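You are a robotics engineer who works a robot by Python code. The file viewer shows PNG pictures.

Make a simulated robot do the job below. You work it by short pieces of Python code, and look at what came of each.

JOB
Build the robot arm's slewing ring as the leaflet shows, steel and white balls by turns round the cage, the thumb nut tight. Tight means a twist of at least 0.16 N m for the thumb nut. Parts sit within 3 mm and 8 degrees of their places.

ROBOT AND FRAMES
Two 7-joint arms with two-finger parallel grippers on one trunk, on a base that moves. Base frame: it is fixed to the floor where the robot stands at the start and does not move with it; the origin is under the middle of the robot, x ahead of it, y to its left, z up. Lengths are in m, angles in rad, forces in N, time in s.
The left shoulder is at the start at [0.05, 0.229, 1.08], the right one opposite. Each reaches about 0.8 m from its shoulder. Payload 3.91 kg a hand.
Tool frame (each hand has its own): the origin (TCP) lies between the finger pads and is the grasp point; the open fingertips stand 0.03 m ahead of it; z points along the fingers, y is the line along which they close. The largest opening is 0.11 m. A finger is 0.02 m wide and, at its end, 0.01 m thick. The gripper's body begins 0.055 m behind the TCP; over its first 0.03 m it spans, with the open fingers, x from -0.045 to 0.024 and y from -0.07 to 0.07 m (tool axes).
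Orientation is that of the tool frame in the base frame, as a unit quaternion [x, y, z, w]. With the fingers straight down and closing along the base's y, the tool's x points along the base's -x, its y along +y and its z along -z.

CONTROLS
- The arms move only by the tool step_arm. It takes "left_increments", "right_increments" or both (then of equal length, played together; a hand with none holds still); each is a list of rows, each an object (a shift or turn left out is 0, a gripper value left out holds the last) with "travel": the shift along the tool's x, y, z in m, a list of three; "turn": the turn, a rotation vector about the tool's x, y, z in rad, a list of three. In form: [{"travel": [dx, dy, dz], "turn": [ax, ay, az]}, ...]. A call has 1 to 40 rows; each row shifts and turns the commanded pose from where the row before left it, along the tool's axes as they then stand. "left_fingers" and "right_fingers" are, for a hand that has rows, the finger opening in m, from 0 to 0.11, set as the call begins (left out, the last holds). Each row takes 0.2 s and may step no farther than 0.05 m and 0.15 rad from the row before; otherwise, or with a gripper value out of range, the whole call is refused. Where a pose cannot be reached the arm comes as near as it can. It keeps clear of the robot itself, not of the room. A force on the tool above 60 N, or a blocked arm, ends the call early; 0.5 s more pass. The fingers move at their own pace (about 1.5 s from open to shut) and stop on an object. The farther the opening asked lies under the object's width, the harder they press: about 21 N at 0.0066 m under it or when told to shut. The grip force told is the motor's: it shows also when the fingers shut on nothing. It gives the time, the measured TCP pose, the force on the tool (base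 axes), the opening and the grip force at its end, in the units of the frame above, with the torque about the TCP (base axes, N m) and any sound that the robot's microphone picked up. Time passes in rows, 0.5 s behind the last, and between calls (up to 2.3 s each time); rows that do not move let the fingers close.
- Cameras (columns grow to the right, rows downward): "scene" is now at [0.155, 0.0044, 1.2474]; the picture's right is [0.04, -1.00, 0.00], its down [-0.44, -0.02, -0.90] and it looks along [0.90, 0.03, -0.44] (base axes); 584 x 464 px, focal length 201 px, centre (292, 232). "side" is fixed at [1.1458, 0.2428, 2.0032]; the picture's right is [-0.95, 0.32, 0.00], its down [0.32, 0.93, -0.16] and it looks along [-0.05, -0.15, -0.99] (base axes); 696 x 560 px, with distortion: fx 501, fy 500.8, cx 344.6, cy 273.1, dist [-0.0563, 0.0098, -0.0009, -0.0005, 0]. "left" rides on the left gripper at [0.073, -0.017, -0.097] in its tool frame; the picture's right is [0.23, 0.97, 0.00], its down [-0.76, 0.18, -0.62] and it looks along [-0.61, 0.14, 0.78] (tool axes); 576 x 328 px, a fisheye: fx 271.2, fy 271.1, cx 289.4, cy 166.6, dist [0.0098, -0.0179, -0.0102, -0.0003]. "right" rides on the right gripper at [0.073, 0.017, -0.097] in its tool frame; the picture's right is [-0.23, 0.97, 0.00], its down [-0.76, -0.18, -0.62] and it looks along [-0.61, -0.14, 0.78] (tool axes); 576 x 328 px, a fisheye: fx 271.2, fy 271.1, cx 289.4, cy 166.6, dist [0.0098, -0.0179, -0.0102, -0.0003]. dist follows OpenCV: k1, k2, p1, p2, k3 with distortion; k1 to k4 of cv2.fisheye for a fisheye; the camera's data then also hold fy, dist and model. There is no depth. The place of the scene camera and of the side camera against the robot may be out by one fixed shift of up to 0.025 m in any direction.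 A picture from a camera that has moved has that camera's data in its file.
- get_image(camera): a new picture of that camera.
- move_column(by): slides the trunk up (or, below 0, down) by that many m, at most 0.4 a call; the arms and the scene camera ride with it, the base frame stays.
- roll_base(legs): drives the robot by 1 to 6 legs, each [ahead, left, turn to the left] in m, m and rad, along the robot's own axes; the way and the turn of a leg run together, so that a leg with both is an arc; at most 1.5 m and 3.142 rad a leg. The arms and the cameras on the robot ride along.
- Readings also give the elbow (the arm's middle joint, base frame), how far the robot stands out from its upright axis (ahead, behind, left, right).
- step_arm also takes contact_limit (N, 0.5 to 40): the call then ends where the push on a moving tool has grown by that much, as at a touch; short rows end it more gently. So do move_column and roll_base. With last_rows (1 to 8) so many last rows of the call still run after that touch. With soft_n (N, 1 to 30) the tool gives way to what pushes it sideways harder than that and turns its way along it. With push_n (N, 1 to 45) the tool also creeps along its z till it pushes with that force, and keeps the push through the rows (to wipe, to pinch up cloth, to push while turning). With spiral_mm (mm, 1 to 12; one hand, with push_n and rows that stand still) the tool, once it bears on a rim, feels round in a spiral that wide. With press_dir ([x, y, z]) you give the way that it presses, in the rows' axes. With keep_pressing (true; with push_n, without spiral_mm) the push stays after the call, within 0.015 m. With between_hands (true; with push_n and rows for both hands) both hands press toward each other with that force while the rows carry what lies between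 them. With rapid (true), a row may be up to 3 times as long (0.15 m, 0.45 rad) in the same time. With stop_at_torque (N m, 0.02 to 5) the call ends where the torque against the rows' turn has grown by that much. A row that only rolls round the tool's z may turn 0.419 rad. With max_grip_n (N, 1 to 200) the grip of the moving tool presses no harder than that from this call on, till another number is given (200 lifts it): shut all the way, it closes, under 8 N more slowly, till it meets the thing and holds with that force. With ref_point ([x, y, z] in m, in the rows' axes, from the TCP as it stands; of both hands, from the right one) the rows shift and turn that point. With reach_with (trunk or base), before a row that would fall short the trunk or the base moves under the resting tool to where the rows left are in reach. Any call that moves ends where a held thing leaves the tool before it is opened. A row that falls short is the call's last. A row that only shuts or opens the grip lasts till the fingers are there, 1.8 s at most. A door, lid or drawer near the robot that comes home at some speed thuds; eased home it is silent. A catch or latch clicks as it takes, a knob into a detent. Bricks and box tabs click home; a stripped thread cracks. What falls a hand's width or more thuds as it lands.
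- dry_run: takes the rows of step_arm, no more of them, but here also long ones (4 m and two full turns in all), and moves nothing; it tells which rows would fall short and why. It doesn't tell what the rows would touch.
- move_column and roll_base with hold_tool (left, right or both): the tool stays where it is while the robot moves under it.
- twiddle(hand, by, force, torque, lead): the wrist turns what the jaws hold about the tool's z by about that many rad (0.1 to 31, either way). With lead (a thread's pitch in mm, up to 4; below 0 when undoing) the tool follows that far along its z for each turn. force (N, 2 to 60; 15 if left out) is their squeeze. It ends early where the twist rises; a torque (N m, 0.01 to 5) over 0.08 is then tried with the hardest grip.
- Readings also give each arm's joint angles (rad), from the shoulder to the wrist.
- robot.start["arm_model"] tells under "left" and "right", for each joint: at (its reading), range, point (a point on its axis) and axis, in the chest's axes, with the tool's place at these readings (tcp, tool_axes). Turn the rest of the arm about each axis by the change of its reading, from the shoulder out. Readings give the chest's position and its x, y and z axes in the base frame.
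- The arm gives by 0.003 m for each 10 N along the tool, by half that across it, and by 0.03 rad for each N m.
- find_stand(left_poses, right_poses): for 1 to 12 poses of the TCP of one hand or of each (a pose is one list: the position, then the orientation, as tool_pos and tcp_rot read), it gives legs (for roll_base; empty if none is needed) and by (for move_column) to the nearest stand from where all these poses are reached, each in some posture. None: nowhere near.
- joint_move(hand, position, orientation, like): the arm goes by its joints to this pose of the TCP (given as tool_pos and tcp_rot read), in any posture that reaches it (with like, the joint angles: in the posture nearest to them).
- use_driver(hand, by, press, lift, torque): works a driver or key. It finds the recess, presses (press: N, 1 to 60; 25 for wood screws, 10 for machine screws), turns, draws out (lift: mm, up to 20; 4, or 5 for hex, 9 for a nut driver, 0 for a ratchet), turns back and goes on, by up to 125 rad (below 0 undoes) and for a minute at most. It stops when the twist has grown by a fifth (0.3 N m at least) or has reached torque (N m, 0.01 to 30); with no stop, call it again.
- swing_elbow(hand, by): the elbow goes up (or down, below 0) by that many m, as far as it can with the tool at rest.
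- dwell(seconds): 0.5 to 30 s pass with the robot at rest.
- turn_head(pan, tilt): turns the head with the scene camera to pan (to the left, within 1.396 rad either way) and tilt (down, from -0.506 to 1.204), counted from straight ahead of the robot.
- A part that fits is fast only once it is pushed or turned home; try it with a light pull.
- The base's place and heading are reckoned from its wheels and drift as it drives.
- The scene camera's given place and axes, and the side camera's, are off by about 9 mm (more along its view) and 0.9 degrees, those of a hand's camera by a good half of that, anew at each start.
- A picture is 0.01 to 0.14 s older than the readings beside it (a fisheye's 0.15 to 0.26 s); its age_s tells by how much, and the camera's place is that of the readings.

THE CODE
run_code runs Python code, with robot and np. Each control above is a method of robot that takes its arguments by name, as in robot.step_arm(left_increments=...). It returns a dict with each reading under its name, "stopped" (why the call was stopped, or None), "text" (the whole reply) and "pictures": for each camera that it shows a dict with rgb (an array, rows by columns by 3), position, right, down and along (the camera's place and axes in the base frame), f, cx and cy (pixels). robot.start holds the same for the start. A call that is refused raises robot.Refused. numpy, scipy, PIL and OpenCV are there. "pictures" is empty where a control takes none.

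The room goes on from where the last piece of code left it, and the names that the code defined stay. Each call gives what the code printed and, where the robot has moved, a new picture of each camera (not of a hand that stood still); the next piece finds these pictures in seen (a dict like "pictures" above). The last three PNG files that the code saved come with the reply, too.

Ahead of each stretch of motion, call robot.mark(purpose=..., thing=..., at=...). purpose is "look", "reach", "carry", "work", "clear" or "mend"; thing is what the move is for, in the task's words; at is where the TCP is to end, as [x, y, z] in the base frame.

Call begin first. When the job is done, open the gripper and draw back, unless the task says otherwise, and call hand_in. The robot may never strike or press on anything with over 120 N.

Request:
begin()

```text
The code runs in /workdir/runs/start0.
time: 0.0
left_tool_pos: [0.5015, 0.2102, 1.0999]
left_tcp_rot: [-0.001, 1.0, 0.0, 0.0]
left_ft_force: [-0.6, -0.6, -1.0]
left_wrist_torque: [0.01, 0.04, -0.01]
left_grip_width: 0.1102
left_grip_force: 0.0
left_joint angles: [1.948, 0.637, -1.477, 1.379, -1.319, 1.936, -2.339]
left_elbow: [0.2918, 0.3969, 1.1782]
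right_tool_pos: [0.2436, -0.4095, 1.043]
right_tcp_rot: [0.0, 1.0, 0.001, 0.0]
right_ft_force: [-0.3, 0.4, -0.2]
right_wrist_torque: [-0.01, -0.04, 0.04]
right_grip_width: 0.11
right_grip_force: 0.1
right_joint angles: [0.923, 1.963, -0.485, 2.227, -1.087, 1.784, -2.695]
right_elbow: [-0.0249, -0.5175, 1.1621]
trunk travel left (down, up): [-0.3, 0.203]
robot x, y, heading: [0.0042, 0.0029, -0.001]
stands out: [0.548, 0.295, 0.463, 0.589]
chest position: [-0.0006, -0.0006, 1.0798]
chest axes: [[1.0, 0.0, 0.0], [0.0, 1.0, 0.0], [0.0, 0.0, 1.0]]
head pan, tilt: [0.035, 0.456]
at 0 s; pictures: scene, right, left, side
```

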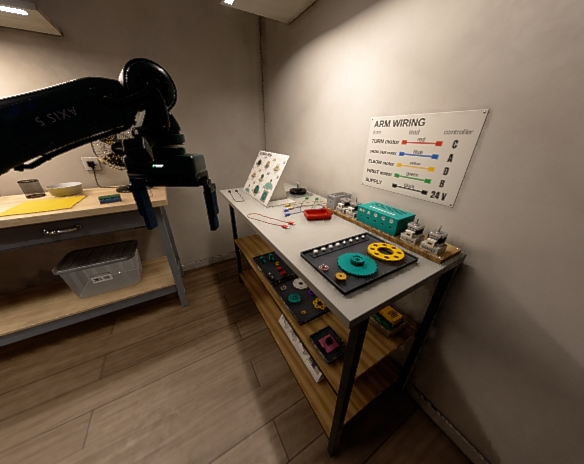

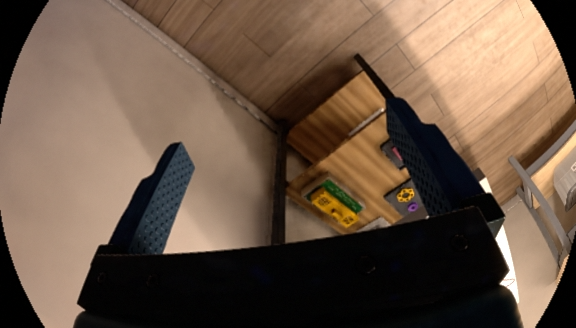

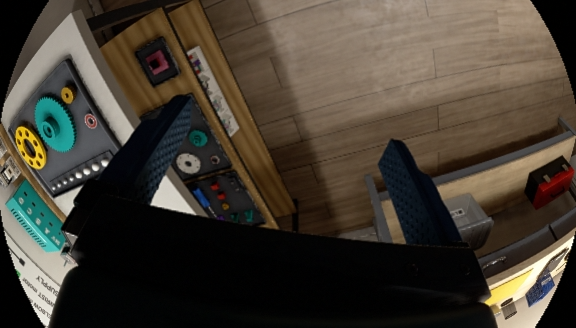

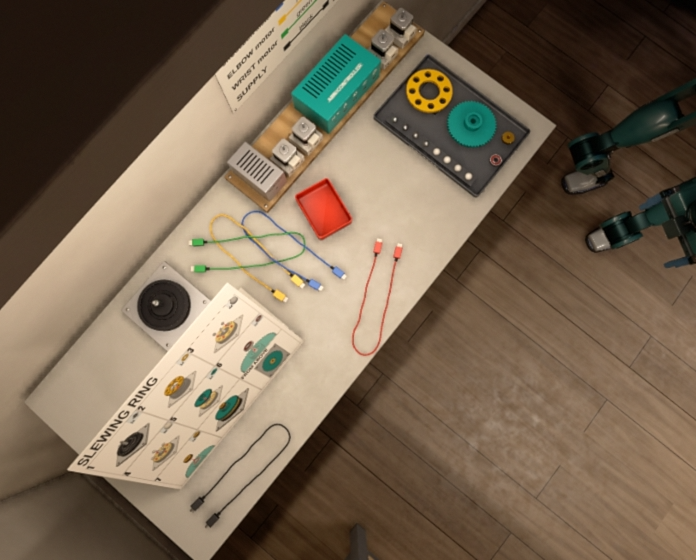

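```python
import numpy as np, cv2
from PIL import Image
print(robot.start.keys())
for k,v in robot.start['pictures'].items():
    print(k,{a:(b if a!='rgb' else b.shape) for a,b in v.items()})
print(robot.start['arm_model'])
print(robot.start['text'])
def crop(rgb,box,s,name):
    im=Image.fromarray(rgb).crop(box)
    im=im.resize((im.width*s,im.height*s),Image.LANCZOS); im.save(name)
P=robot.start['pictures']
crop(P['side']['rgb'],(50,250,320,520),4,'a.png')
crop(P['side']['rgb'],(350,30,560,220),5,'b.png')
crop(P['scene']['rgb'],(200,130,480,340),4,'c.png')
```

```text
dict_keys(['stopped', 'text', 'time', 'left_tool_pos', 'left_tcp_rot', 'left_ft_force', 'left_wrist_torque', 'left_grip_width', 'left_grip_force', 'left_joint angles', 'left_elbow', 'right_tool_pos', 'right_tcp_rot', 'right_ft_force', 'right_wrist_torque', 'right_grip_width', 'right_grip_force', 'right_joint angles', 'right_elbow', 'trunk travel left (down, up)', 'robot x, y, heading', 'stands out', 'chest position', 'chest axes', 'head pan, tilt', 'pictures', 'arm_model'])
scene {'position': array([0.155 , 0.0044, 1.2474]), 'right': array([ 0.0352, -0.9994,  0.    ]), 'down': array([-0.4401, -0.0155, -0.8978]), 'along': array([ 0.8972,  0.0316, -0.4404]), 'f': 201.3, 'cx': 292.0, 'cy': 232.0, 'age_s': 0.032, 'rgb': (464, 584, 3)}
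right {'position': array([ 0.1702, -0.3923,  1.1398]), 'right': array([ 0.2286,  0.9736, -0.    ]), 'down': array([ 0.7622, -0.1789,  0.6222]), 'along': array([ 0.6057, -0.1422, -0.7829]), 'f': 271.2, 'cx': 289.4, 'cy': 166.6, 'fy': 271.1, 'dist': array([ 0.0098, -0.0179, -0.0102, -0.0003]), 'model': 'fisheye', 'age_s': 0.227, 'rgb': (328, 576, 3)}
left {'position': array([0.4282, 0.194 , 1.196 ]), 'right': array([-0.2267,  0.974 , -0.001 ]), 'down': array([0.762 , 0.1779, 0.6226]), 'along': array([ 0.6066,  0.1404, -0.7825]), 'f': 271.2, 'cx': 289.4, 'cy': 166.6, 'fy': 271.1, 'dist': array([ 0.0098, -0.0179, -0.0102, -0.0003]), 'model': 'fisheye', 'age_s': 0.163, 'rgb': (328, 576, 3)}
side {'position': array([1.1458, 0.2428, 2.0032]), 'right': array([-0.9473,  0.3202,  0.    ]), 'down': array([ 0.316 ,  0.9348, -0.1624]), 'along': array([-0.052 , -0.1539, -0.9867]), 'f': 501.0, 'cx': 344.6, 'cy': 273.1, 'fy': 500.8, 'dist': array([-0.0563,  0.0098, -0.0009, -0.0005,  0.    ]), 'model': 'radial', 'age_s': 0.091, 'rgb': (560, 696, 3)}
{'left': {'at': [1.94814, 0.63722, -1.4769, 1.37829, -1.31929, 1.93505, -2.33822], 'range': [[-1.15192, 2.96706], [-0.40143, 2.56563], [-2.56563, 2.56563], [0.03491, 2.51327], [-2.86234, 2.86234], [-2.00713, 2.00713], [-3.00197, 3.00197]], 'point': [[0.05, 0.1646, 0.0], [0.05, 0.229, 0.0], [0.1195, 0.2843, 0.0275], [0.2919, 0.3975, 0.0979], [0.367, 0.3477, 0.1368], [0.4995, 0.2107, 0.2095], [0.4995, 0.2107, 0.1545]], 'axis': [[0.0, -1.0, 0.0], [-0.3684, 0.0, 0.9297], [-0.7472, -0.595, -0.2961], [0.4187, -0.0754, -0.905], [-0.6496, 0.6716, -0.3565], [0.7189, 0.6952, -0.0003], [0.0, 0.0004, 1.0]], 'slides': [False, False, False, False, False, False, False], 'tcp': [0.4995, 0.2107, 0.0195], 'tool_axes': [[-1.0, -0.0013, 0.0], [-0.0013, 1.0, -0.0004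], [0.0, -0.0004, -1.0]]}, 'right': {'at': [0.92328, 1.96297, -0.4859, 2.22687, -1.08786, 1.78408, -2.69461], 'range': [[-1.15192, 2.96706], [-0.40143, 2.56563], [-2.56563, 2.56563], [0.03491, 2.51327], [-2.86234, 2.86234], [-2.00713, 2.00713], [-3.00197, 3.00197]], 'point': [[0.05, -0.1646, 0.0], [0.05, -0.229, 0.0], [0.0217, -0.3149, 0.0214], [-0.0269, -0.519, 0.0804], [0.0636, -0.4953, 0.1098], [0.2434, -0.4092, 0.153], [0.2434, -0.4092, 0.098]], 'axis': [[0.0, -1.0, 0.0], [-0.6033, 0.0, -0.7975], [-0.3048, -0.9241, 0.2306], [-0.3699, 0.3379, 0.8654], [0.8814, 0.4222, 0.2119], [-0.432, 0.9019, -0.0002], [0.0003, -0.0001, -1.0]], 'slides': [False, False, False, False, False, False, False], 'tcp': [0.2434, -0.4092, -0.037], 'tool_axes': [[-1.0, 0.0003, -0.0003], [0.0003, 1.0, -0.0001], [0.0003, -0.0001, -1.0]]}}
time: 0.0
left_tool_pos: [0.5015, 0.2102, 1.0999]
left_tcp_rot: [-0.001, 1.0, 0.0, 0.0]
left_ft_force: [-0.6, -0.6, -1.0]
left_wrist_torque: [0.01, 0.04, -0.01]
left_grip_width: 0.1102
left_grip_force: 0.0
left_joint angles: [1.948, 0.637, -1.477, 1.379, -1.319, 1.936, -2.339]
left_elbow: [0.2918, 0.3969, 1.1782]
right_tool_pos: [0.2436, -0.4095, 1.043]
right_tcp_rot: [0.0, 1.0, 0.001, 0.0]
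right_ft_force: [-0.3, 0.4, -0.2]
right_wrist_torque: [-0.01, -0.04, 0.04]
right_grip_width: 0.11
right_grip_force: 0.1
right_joint angles: [0.923, 1.963, -0.485, 2.227, -1.087, 1.784, -2.695]
right_elbow: [-0.0249, -0.5175, 1.1621]
trunk travel left (down, up): [-0.3, 0.203]
robot x, y, heading: [0.0042, 0.0029, -0.001]
stands out: [0.548, 0.295, 0.463, 0.589]
chest position: [-0.0006, -0.0006, 1.0798]
chest axes: [[1.0, 0.0, 0.0], [0.0, 1.0, 0.0], [0.0, 0.0, 1.0]]
head pan, tilt: [0.035, 0.456]
at 0 s; pictures: a.png, b.png, c.png
```

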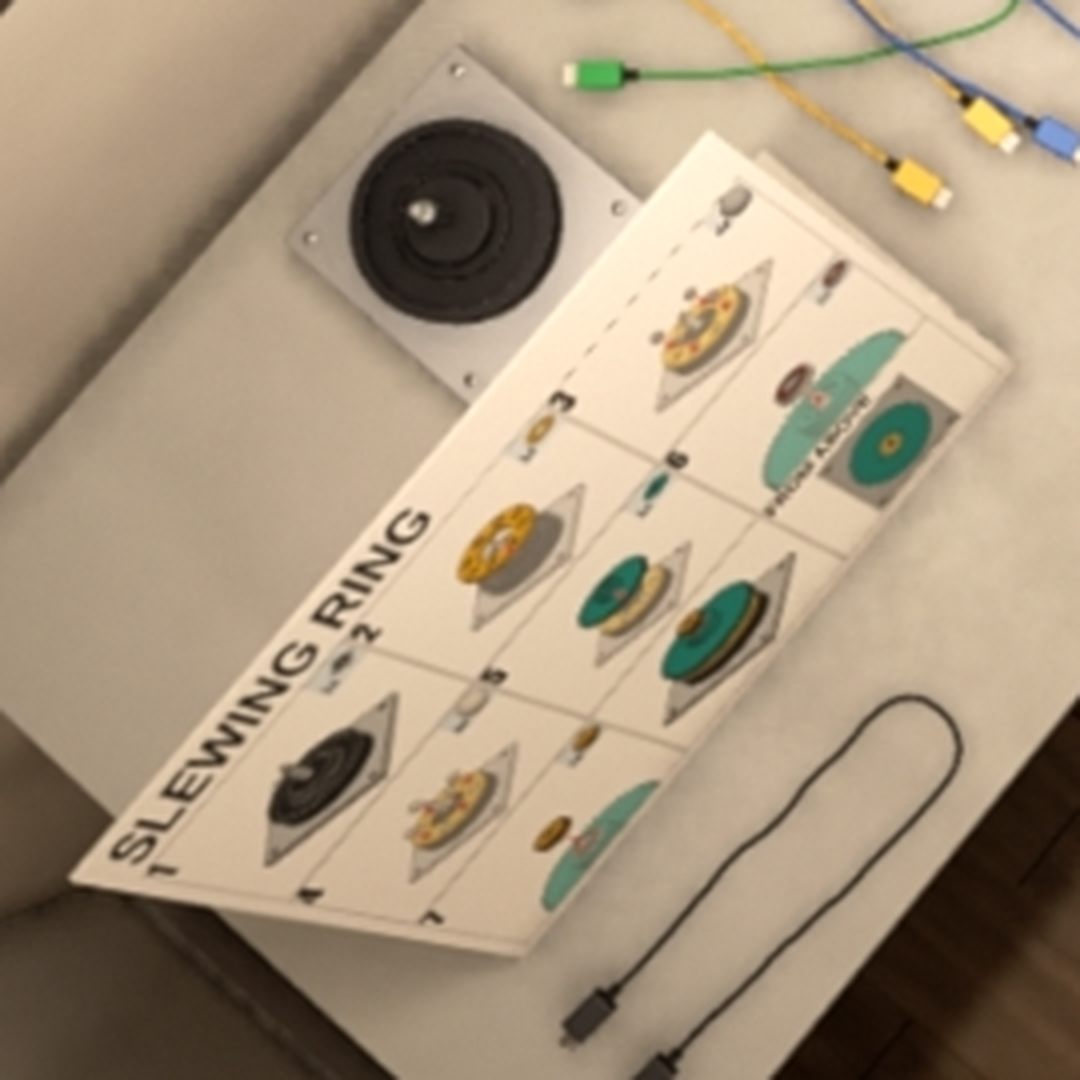

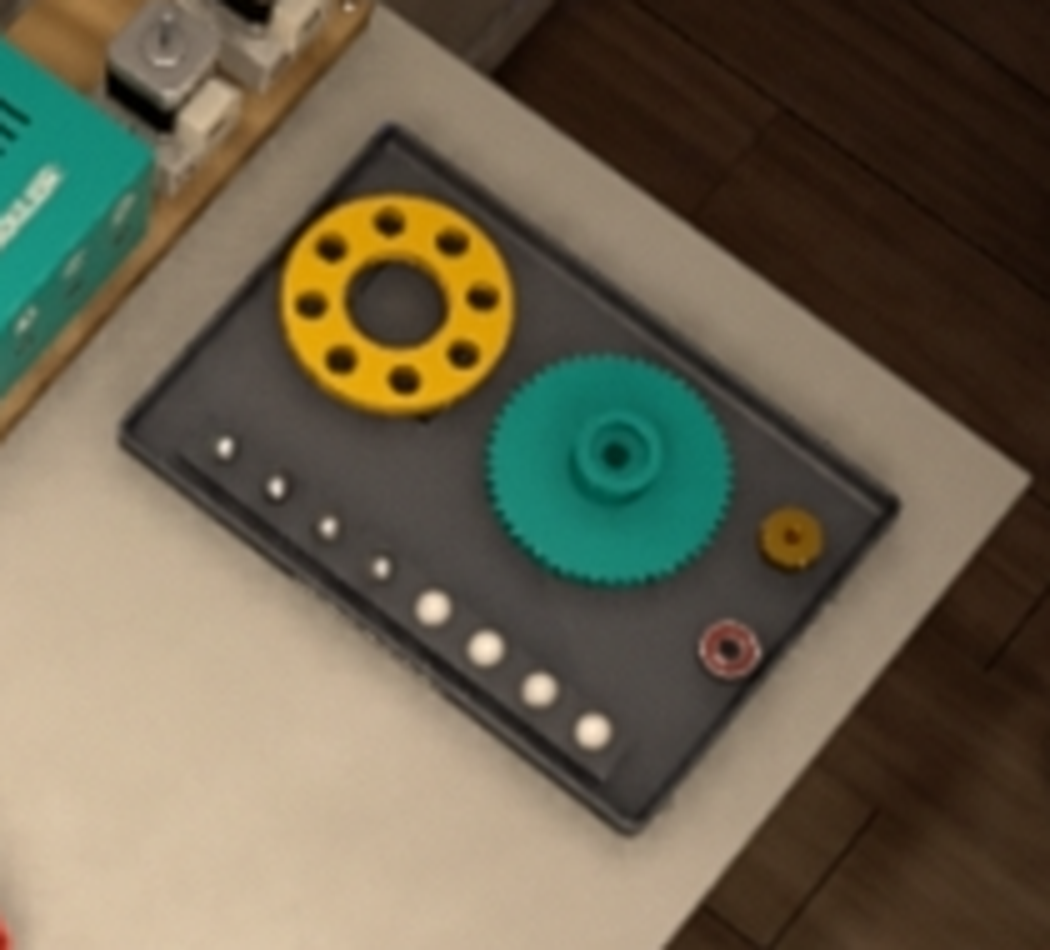

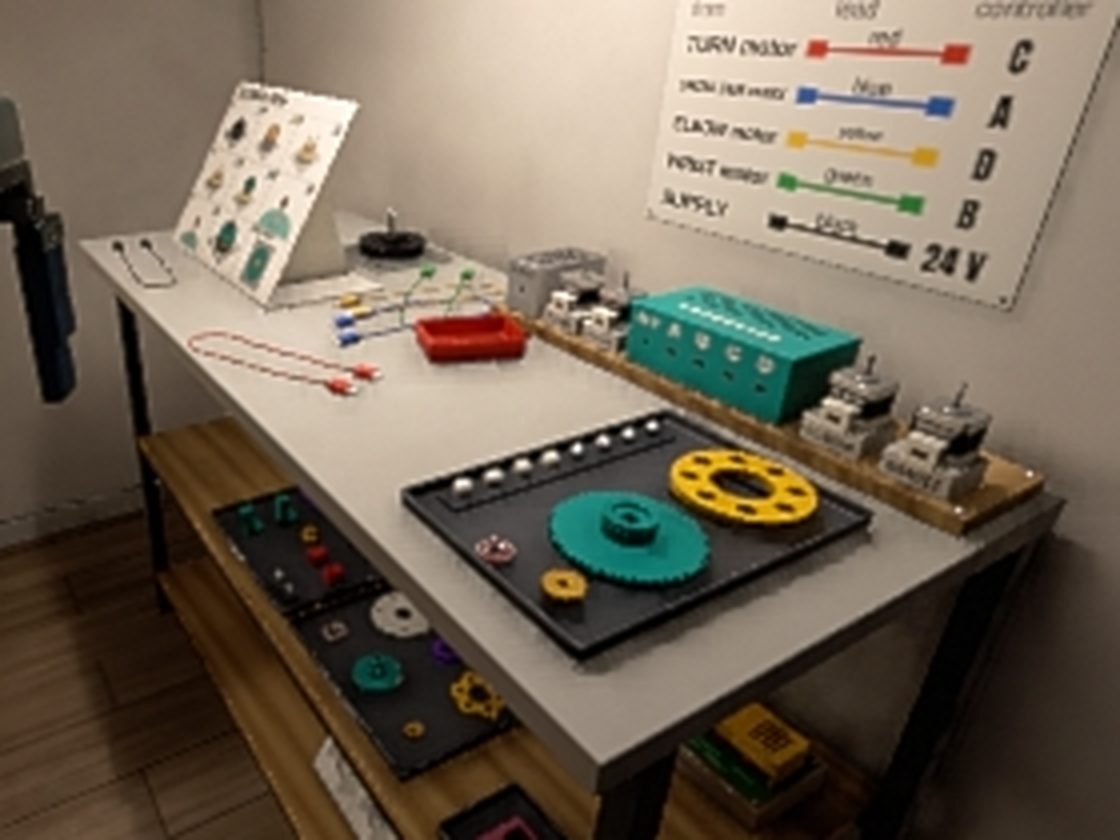

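```python
from scipy.spatial.transform import Rotation as Rot
def Kmat(c): return np.array([[c['f'],0,c['cx']],[0,c.get('fy',c['f']),c['cy']],[0,0,1.]])
def Rc(c): 
    M=np.array([c['right'],c['down'],c['along']],float)
    U,_,V=np.linalg.svd(M); return U@V
def ray(c,uv):
    uv=np.array(uv,float).reshape(-1,1,2)
    m=c.get('model')
    if m=='fisheye': n=cv2.fisheye.undistortPoints(uv,Kmat(c),np.array(c['dist'],float))
    elif m=='radial': n=cv2.undistortPoints(uv,Kmat(c),np.array(c['dist'],float))
    else: n=(uv-[c['cx'],c['cy']])/c['f']
    n=n.reshape(-1,2); d=np.c_[n,np.ones(len(n))]@Rc(c)
    d/=np.linalg.norm(d,axis=1)[:,None]
    return d[0] if len(d)==1 else d
def proj(c,X):
    X=np.array(X,float); sh=X.shape; X=X.reshape(-1,3)
    p=(X-c['position'])@Rc(c).T
    m=c.get('model')
    if m=='fisheye':
        r=np.hypot(p[:,0],p[:,1]); th=np.arctan2(r,p[:,2]); k=c['dist']
        td=th*(1+k[0]*th**2+k[1]*th**4+k[2]*th**6+k[3]*th**8)
        n=p[:,:2]*(td/np.maximum(r,1e-12))[:,None]
    else:
        n=p[:,:2]/p[:,2:]
        if m=='radial':
            k1,k2,p1,p2,k3=c['dist']; x,y=n.T; r2=x*x+y*y; s=1+k1*r2+k2*r2**2+k3*r2**3
            n=np.c_[x*s+2*p1*x*y+p2*(r2+2*x*x), y*s+p1*(r2+2*y*y)+2*p2*x*y]
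    return (n*[c['f'],c.get('fy',c['f'])]+[c['cx'],c['cy']]).reshape(sh[:-1]+(2,))
def onz(c,uv,z):
    d=ray(c,uv); 
    if d.ndim==1: return c['position']+d*(z-c['position'][2])/d[2]
    return c['position']+d*((z-c['position'][2])/d[:,2])[:,None]
def tri(*obs):
    A=np.zeros((3,3)); b=np.zeros(3)
    for c,uv in obs:
        d=ray(c,uv); M=np.eye(3)-np.outer(d,d); A+=M; b+=M@c['position']
    X=np.linalg.solve(A,b)
    return X,[np.round(np.linalg.norm(np.cross(X-c['position'],ray(c,uv))),4) for c,uv in obs]
np.set_printoptions(precision=4,suppress=True,linewidth=150)
S=P['side'];C=P['scene']
def cs(x,y): return (200+x/4-.5,130+y/4-.5)
def sb(x,y): return (350+x/5-.5,30+y/5-.5)
def sa(x,y): return (50+x/4-.5,250+y/4-.5)
pts={'tablecorner':(sb(1032,478),cs(598,768)),'nut':(sb(791,537),cs(564,582)),'bearing':(sb(730,649),cs(495,547)),'gearhub':(sb(618,452),cs(630,513)),
'cage':(sb(398,302),cs(743,483)),'w4':(sb(592,731),cs(461,487)),'s1':(sb(225,447),cs(653,427)),'post':(sa(420,211),cs(391,210)),
'leafTR':(sa(710,131),cs(360,101)),'leafTL':(sa(70,880),cs(242,82)),'leafBR':(sa(1013,365),cs(268,305)),'leafBL':(sa(522,955),cs(175,240)),
'trayFR':(sb(899,505),cs(583,650)),'trayFL':(sb(632,830),cs(404,490)),'trayBL':(sb(121,435),cs(669,408)),'trayBR':(sb(391,124),cs(872,515))}
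for k,(a,b) in pts.items(): print(k,*tri((S,a),(C,b)))
def avg(cam,n=8):
    ims=[robot.get_image(camera=cam)['pictures'][cam] for i in range(n)]
    c=dict(ims[0]); c['rgb']=np.mean([i['rgb'].astype(float) for i in ims],0).round().astype(np.uint8); return c
S2=avg('side',4)
src=np.float32([sa(70,880),sa(710,131),sa(1013,365),sa(522,955)])
dst=np.float32([(0,0),(1300,0),(1300,950),(0,950)])
H=cv2.getPerspectiveTransform(src,dst)
Image.fromarray(cv2.warpPerspective(S2['rgb'],H,(1300,950),flags=cv2.INTER_LANCZOS4)).save('a.png')
```

```text
tablecorner [ 0.4775 -0.1146  0.8675] [np.float64(0.002), np.float64(0.002)]
nut [ 0.614  -0.1167  0.8902] [np.float64(0.001), np.float64(0.001)]
bearing [ 0.6609 -0.0742  0.8853] [np.float64(0.0015), np.float64(0.0015)]
gearhub [ 0.6828 -0.178   0.9038] [np.float64(0.0009), np.float64(0.0009)]
cage [ 0.7502 -0.2901  0.8918] [np.float64(0.0003), np.float64(0.0003)]
w4 [ 0.7399 -0.0545  0.8898] [np.float64(0.0026), np.float64(0.0026)]
s1 [ 0.8551 -0.245   0.8904] [np.float64(0.0006), np.float64(0.0006)]
post [1.4897 0.014  0.9601] [np.float64(0.0029), np.float64(0.0029)]
leafTR [1.2993 0.0584 1.1444] [np.float64(0.0004), np.float64(0.0004)]
leafTL [1.6468 0.2772 1.1435] [np.float64(0.0013), np.float64(0.0013)]
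leafBR [1.2233 0.1836 0.884 ] [np.float64(0.0009), np.float64(0.0009)]
leafBL [1.5704 0.4012 0.8858] [np.float64(0.0023), np.float64(0.0023)]
trayFR [ 0.5542 -0.1183  0.8831] [np.float64(0.0006), np.float64(0.0006)]
trayFL [ 0.7383 -0.0054  0.8865] [np.float64(0.0015), np.float64(0.0015)]
trayBL [ 0.8992 -0.2706  0.8888] [np.float64(0.0023), np.float64(0.0023)]
trayBR [ 0.7173 -0.3837  0.884 ] [np.float64(0.0009), np.float64(0.0009)]
at 0 s; pictures: a.png
```

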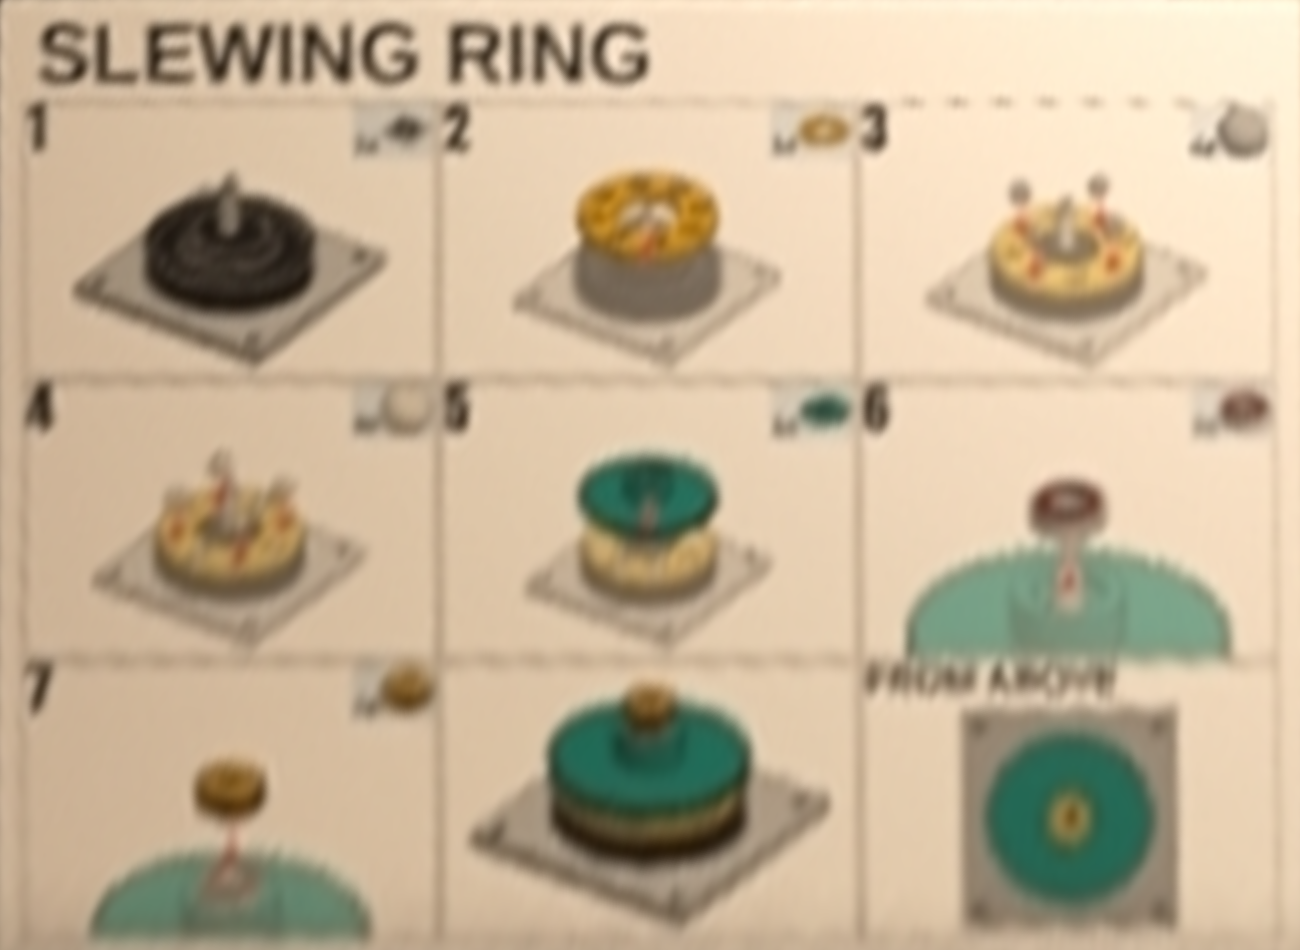

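```python
ang=np.radians(32.0)
O=np.array([0.4775,-0.1146,0]); eu=np.array([np.cos(ang),np.sin(ang),0]); ev=np.array([np.sin(ang),-np.cos(ang),0]); ez=np.array([0,0,1.])
def T2W(u,v,z): return O+u*eu+v*ev+z*ez
def W2T(X): X=np.array(X,float); return np.array([(X-O)@eu,(X-O)@ev,X[...,2]]).T
for k,(a,b) in pts.items(): print(k,W2T(tri((S,a),(C,b))[0]))
for n,uv in dict(FR=(556,126),BL=(27,402),BR=(424,31),f2=(216,556),l2=(190,556)).items(): print(n,W2T(onz(S,uv,0.87)))
for n,uv in dict(leg=(186,305),wallA=(190,270),wallB=(236,257),tleg=(334,455),tleg2=(241,281),w2=(500,463),w3=(410,390),b2=(0,346)).items(): print(n,W2T(onz(C,uv,0)))
def ortho(c,z,u0,u1,v0,v1,res,grid=0.1):
    us=np.arange(u1,u0,-res); vs=np.arange(v1,v0,-res)
    U,V=np.meshgrid(us,vs); X=O+U[...,None]*eu+V[...,None]*ev+z*ez
    uv=proj(c,X).astype(np.float32)
    im=cv2.remap(c['rgb'],uv[...,0],uv[...,1],cv2.INTER_CUBIC)
    if grid:
        for u in np.arange(np.ceil(u0/grid)*grid,u1,grid):
            x=int(round((u1-u)/res)); cv2.line(im,(x,0),(x,8),(0,255,255),1); cv2.putText(im,'%.2f'%u,(x-15,22),0,0.4,(0,255,255))
        for v in np.arange(np.ceil(v0/grid)*grid,v1,grid):
            y=int(round((v1-v)/res)); cv2.line(im,(0,y),(8,y),(0,255,255),1); cv2.putText(im,'%.2f'%v,(10,y+4),0,0.4,(0,255,255))
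    return im
Image.fromarray(ortho(S2,0.875,-0.15,1.45,-0.2,0.7,0.00125)).save('a.png')
def qdown(yaw):  # fingers down; yaw = heading of the tool's -x
    return (Rot.from_euler('z',yaw)*Rot.from_quat([0,1,0,0])).as_quat()
hd=ang-np.pi/2
post=T2W(0.927,0.427,0.92)
for yaw in (0,0.6,1.2):
    r=robot.find_stand(left_poses=[list(post)+list(qdown(hd+yaw))]); print(yaw,r['text'])
    r=robot.find_stand(right_poses=[list(post)+list(qdown(hd+yaw))]); print(yaw,r['text'])
    r=robot.find_stand(left_poses=[list(post)+list(qdown(hd+yaw)),list(T2W(0.138,0.293,0.9))+list(qdown(hd))]); print(yaw,r['text'])
```

```text
tablecorner [ 0.     -0.      0.8675]
nut [0.1147 0.0741 0.8902]
bearing [0.177  0.0629 0.8853]
gearhub [0.1406 0.1625 0.9038]
cage [0.1383 0.2934 0.8918]
w4 [0.2544 0.0881 0.8898]
s1 [0.2512 0.3107 0.8904]
post [0.9265 0.4273 0.9601]
leafTR [0.7886 0.2887 1.1444]
leafTL [1.1993 0.2873 1.1435]
leafBR [0.7905 0.1423 0.884 ]
leafBL [1.2002 0.1417 0.8858]
trayFR [0.063  0.0438 0.8831]
trayFL [0.279  0.0456 0.8865]
trayBL [0.2749 0.3557 0.8888]
trayBR [0.0607 0.3553 0.884 ]
FR [0.0021 0.0001 0.87  ]
BL [1.2934 0.5358 0.87  ]
BR [0.0049 0.4068 0.87  ]
f2 [ 1.2612 -0.0072  0.87  ]
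l2 [1.2975 0.0356 0.87  ]
leg [ 1.2592 -0.4139  0.    ]
wallA [ 1.7508 -0.3368  0.    ]
wallB [1.7544 0.1359 0.    ]
tleg [ 0.0076  0.0634 -0.    ]
tleg2 [1.3256 0.0607 0.    ]
w2 [-0.3601  0.6537  0.    ]
w3 [-0.0086  0.5819  0.    ]
b2 [ 1.4809 -1.4976  0.    ]
0 legs: [[0.9, 0.45, 0.0], [0.0, 0.0, -1.571]]
by: 0.0
0 legs: [[0.975, 0.525, 0.0], [0.0, 0.0, 0.524]]
by: 0.0
0 legs: None
by: None
0.6 legs: [[0.9, 0.45, 0.0], [0.0, 0.0, -1.571]]
by: 0.0
0.6 legs: [[0.975, 0.525, 0.0], [0.0, 0.0, 0.524]]
by: 0.0
0.6 legs: None
by: None
1.2 legs: [[0.9, 0.45, 0.0], [0.0, 0.0, -1.571]]
by: 0.0
1.2 legs: [[0.975, 0.525, 0.0], [0.0, 0.0, 0.524]]
by: 0.0
1.2 legs: None
by: None
at 0 s; pictures: scene, side, a.png
```

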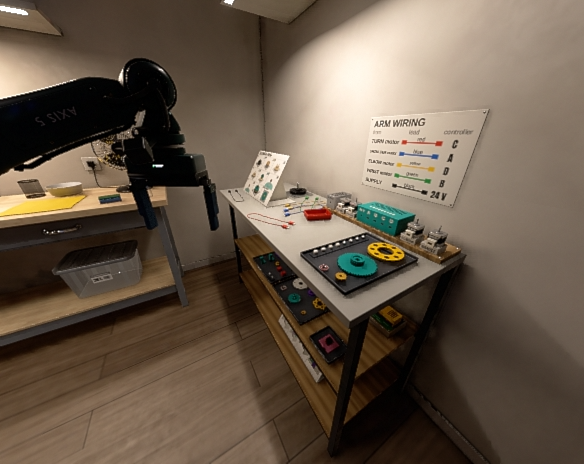

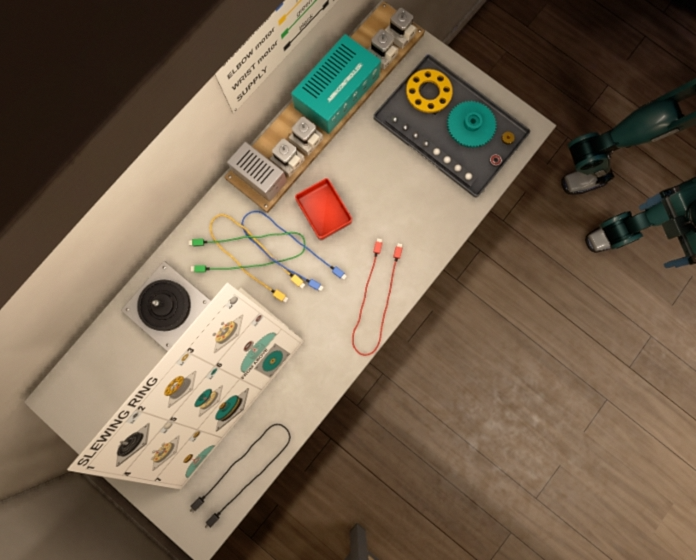

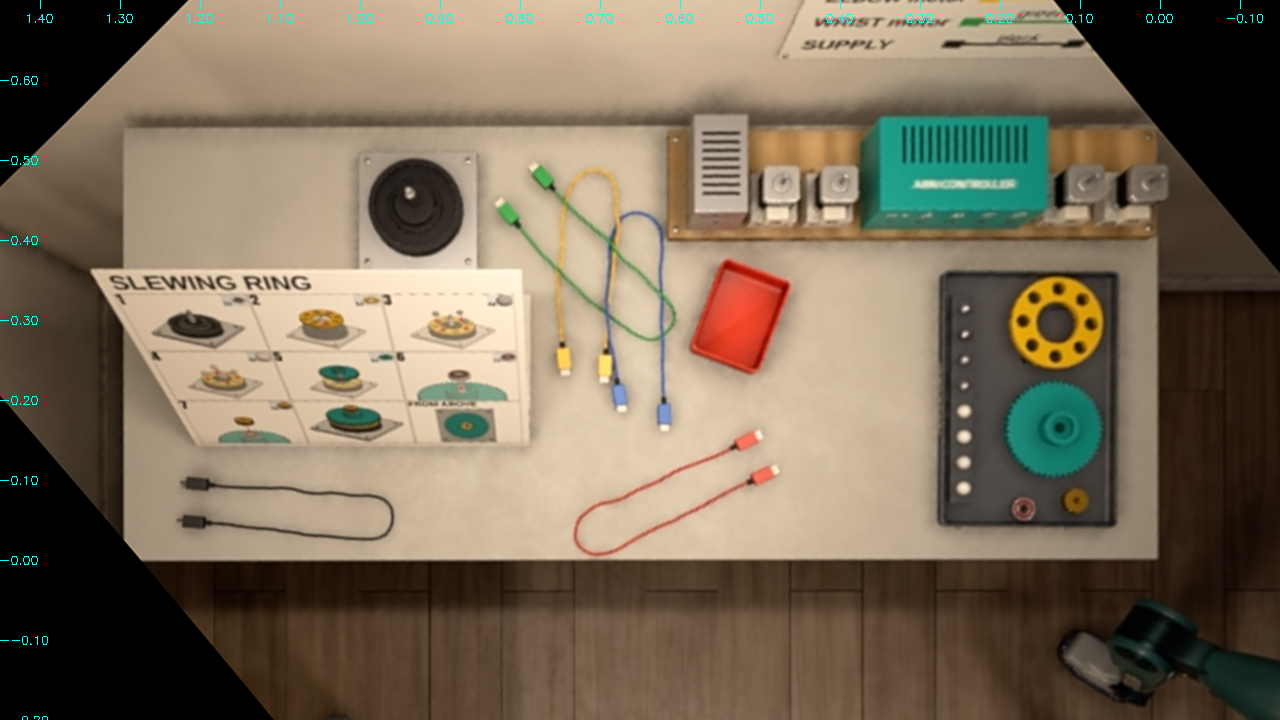

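```python
AM=robot.start['arm_model']
def rodr(a,t):
    K=np.array([[0,-a[2],a[1]],[a[2],0,-a[0]],[-a[1],a[0],0]]); return np.eye(3)+np.sin(t)*K+(1-np.cos(t))*K@K
MD={}
for h in AM:
    m=AM[h]; ax=np.array(m['axis'],float); ax/=np.linalg.norm(ax,axis=1)[:,None]
    U,_,V=np.linalg.svd(np.array(m['tool_axes']).T)
    MD[h]=dict(at=np.array(m['at']),rng=np.array(m['range']),pt=np.array(m['point']),ax=ax,tcp=np.array(m['tcp']),R=U@V)
def fk(h,q):
    m=MD[h]; R=np.eye(3); t=np.zeros(3); P_=[];A_=[]
    for i in range(7):
        P_.append(R@m['pt'][i]+t); A_.append(R@m['ax'][i])
        Ri=rodr(m['ax'][i],q[i]-m['at'][i]); ti=m['pt'][i]-Ri@m['pt'][i]
        t=R@ti+t; R=R@Ri
    return R@m['tcp']+t,R@m['R'],np.array(P_),np.array(A_)
for h in MD:
    p,R,P_,A_=fk(h,np.zeros(7)); print(h,p,'\n',R,'\n',P_,'\n',A_)
# probe how near the bench a stand may be
def legs2T(legs):
    x=y=th=0
    for a,l,t in legs:
        x+=a*np.cos(th)-l*np.sin(th); y+=a*np.sin(th)+l*np.cos(th); th+=t
    return W2T([x,y,0])[:2],np.degrees(th-hd)
for h in ('left','right'):
  for u in (0.3,0.6,0.9):
    for v in (0.44,0.5,0.55,0.6):
        r=robot.find_stand(**{h+'_poses':[list(T2W(u,v,0.92))+list(qdown(hd))]})
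        print(h,u,v, legs2T(r['legs']) if r['legs'] is not None else None, r['by'])
```

```text
left [ 0.0499  0.2291 -0.8001] 
 [[-1.     -0.0001 -0.0001]
 [-0.0001  1.      0.    ]
 [ 0.0001  0.     -1.    ]] 
 [[ 0.05    0.1646  0.    ]
 [ 0.05    0.229   0.    ]
 [ 0.05    0.229  -0.093 ]
 [ 0.0699  0.2291 -0.31  ]
 [ 0.0499  0.2291 -0.4061]
 [ 0.0499  0.2291 -0.6101]
 [ 0.0499  0.2291 -0.6651]] 
 [[ 0.     -1.      0.    ]
 [ 1.      0.     -0.0001]
 [ 0.0001 -0.      1.    ]
 [ 0.0001 -1.     -0.0001]
 [ 0.0001 -0.0001  1.    ]
 [ 0.0001 -1.     -0.0001]
 [ 0.0001 -0.      1.    ]]
right [ 0.0499 -0.2289 -0.7999] 
 [[-1.     -0.     -0.0002]
 [-0.      1.      0.    ]
 [ 0.0002  0.     -1.    ]] 
 [[ 0.05   -0.1646  0.    ]
 [ 0.05   -0.229   0.    ]
 [ 0.05   -0.229  -0.0929]
 [ 0.07   -0.229  -0.31  ]
 [ 0.05   -0.229  -0.406 ]
 [ 0.0499 -0.229  -0.6099]
 [ 0.0499 -0.229  -0.6649]] 
 [[ 0.     -1.      0.    ]
 [-1.      0.      0.0001]
 [-0.0001  0.     -1.    ]
 [ 0.     -1.     -0.0001]
 [-0.0002  0.     -1.    ]
 [ 0.     -1.     -0.    ]
 [-0.0002  0.     -1.    ]]
left 0.3 0.44 (array([-0.3283,  0.1904]), np.float64(-1.9886811501971826)) 0.0
left 0.3 0.5 (array([-0.3283,  0.1904]), np.float64(-1.9886811501971826)) 0.0
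left 0.3 0.55 (array([-0.3283,  0.1904]), np.float64(-1.9886811501971826)) 0.0
left 0.3 0.6 (array([-0.3283,  0.1904]), np.float64(-1.9886811501971826)) 0.0
left 0.6 0.44 (array([ 0.4905, -0.2708]), np.float64(-32.01166961505232)) 0.0
left 0.6 0.5 None None
left 0.6 0.55 None None
left 0.6 0.6 None None
left 0.9 0.44 (array([ 0.6575, -0.2549]), np.float64(-32.01166961505232)) 0.0
left 0.9 0.5 None None
left 0.9 0.55 None None
left 0.9 0.6 None None
right 0.3 0.44 (array([ 0.2202, -0.2628]), np.float64(73.01149423242758)) 0.0
right 0.3 0.5 (array([-0.3283,  0.1904]), np.float64(117.98868115019718)) 0.0
right 0.3 0.55 (array([-0.3283,  0.1904]), np.float64(117.98868115019718)) 0.0
right 0.3 0.6 (array([-0.3283,  0.1904]), np.float64(117.98868115019718)) 0.0
right 0.6 0.44 (array([ 0.4905, -0.2708]), np.float64(73.01149423242758)) 0.0
right 0.6 0.5 (array([ 0.6575, -0.2549]), np.float64(73.01149423242758)) 0.0
right 0.6 0.55 (array([ 0.6575, -0.2549]), np.float64(73.01149423242758)) 0.0
right 0.6 0.6 None None
right 0.9 0.44 (array([ 0.6575, -0.2549]), np.float64(88.02298846485515)) 0.0
right 0.9 0.5 (array([ 0.6575, -0.2549]), np.float64(88.02298846485515)) 0.0
right 0.9 0.55 None None
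right 0.9 0.6 None None
at 0 s; pictures: scene, side
```

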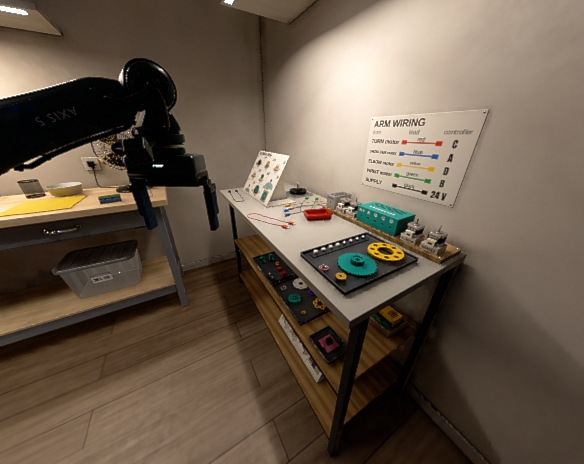

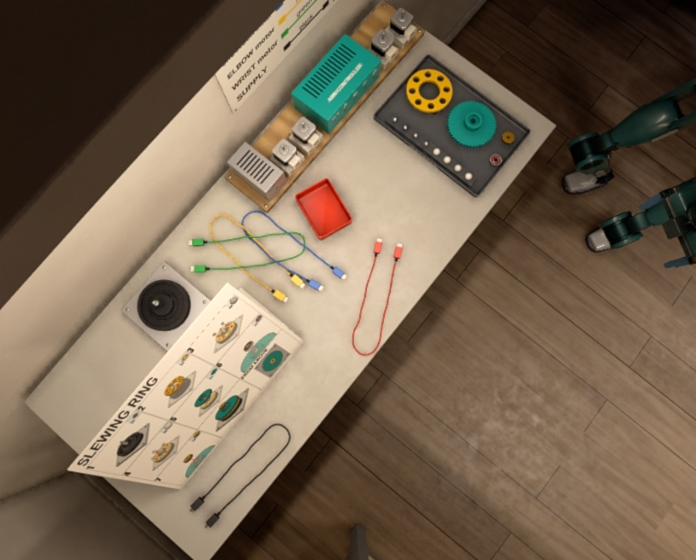

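```python
q=np.array(robot.start['left_joint angles']); p,R,P_,A_=fk('left',q); ch=np.array(robot.start['chest position'])
def overlay(c,box,s,ptsl,name):
    im=np.array(Image.fromarray(c['rgb']).crop(box).resize(((box[2]-box[0])*s,(box[3]-box[1])*s),Image.LANCZOS))
    im=(255*(im/255.)**0.6).astype(np.uint8)
    for X,r in ptsl:
        uv=proj(c,X); d=(X-c['position'])@c['along']; xy=tuple(int(v) for v in (uv+.5-box[:2])*s)
        cv2.circle(im,xy,3,(255,0,0),-1); cv2.circle(im,xy,int(r*c['f']/d*s),(255,255,0),1)
    Image.fromarray(im).save(name)
L=[(P_[i]+ch,0.05) for i in (3,4,5,6)]+[(p+ch,0.01)]
q=np.array(robot.start['right_joint angles']); p2,R2,P2,A2=fk('right',q)
overlay(S2,(520,60,696,290),5,L+[(P2[i]+ch,0.05) for i in (3,4,5,6)],'a.png')
overlay(C,(0,30,260,260),4,L[1:],'b.png')
crop(C['rgb'],(235,140,335,215),10,'c.png')
```

```text
at 0 s; pictures: a.png, b.png, c.png
```

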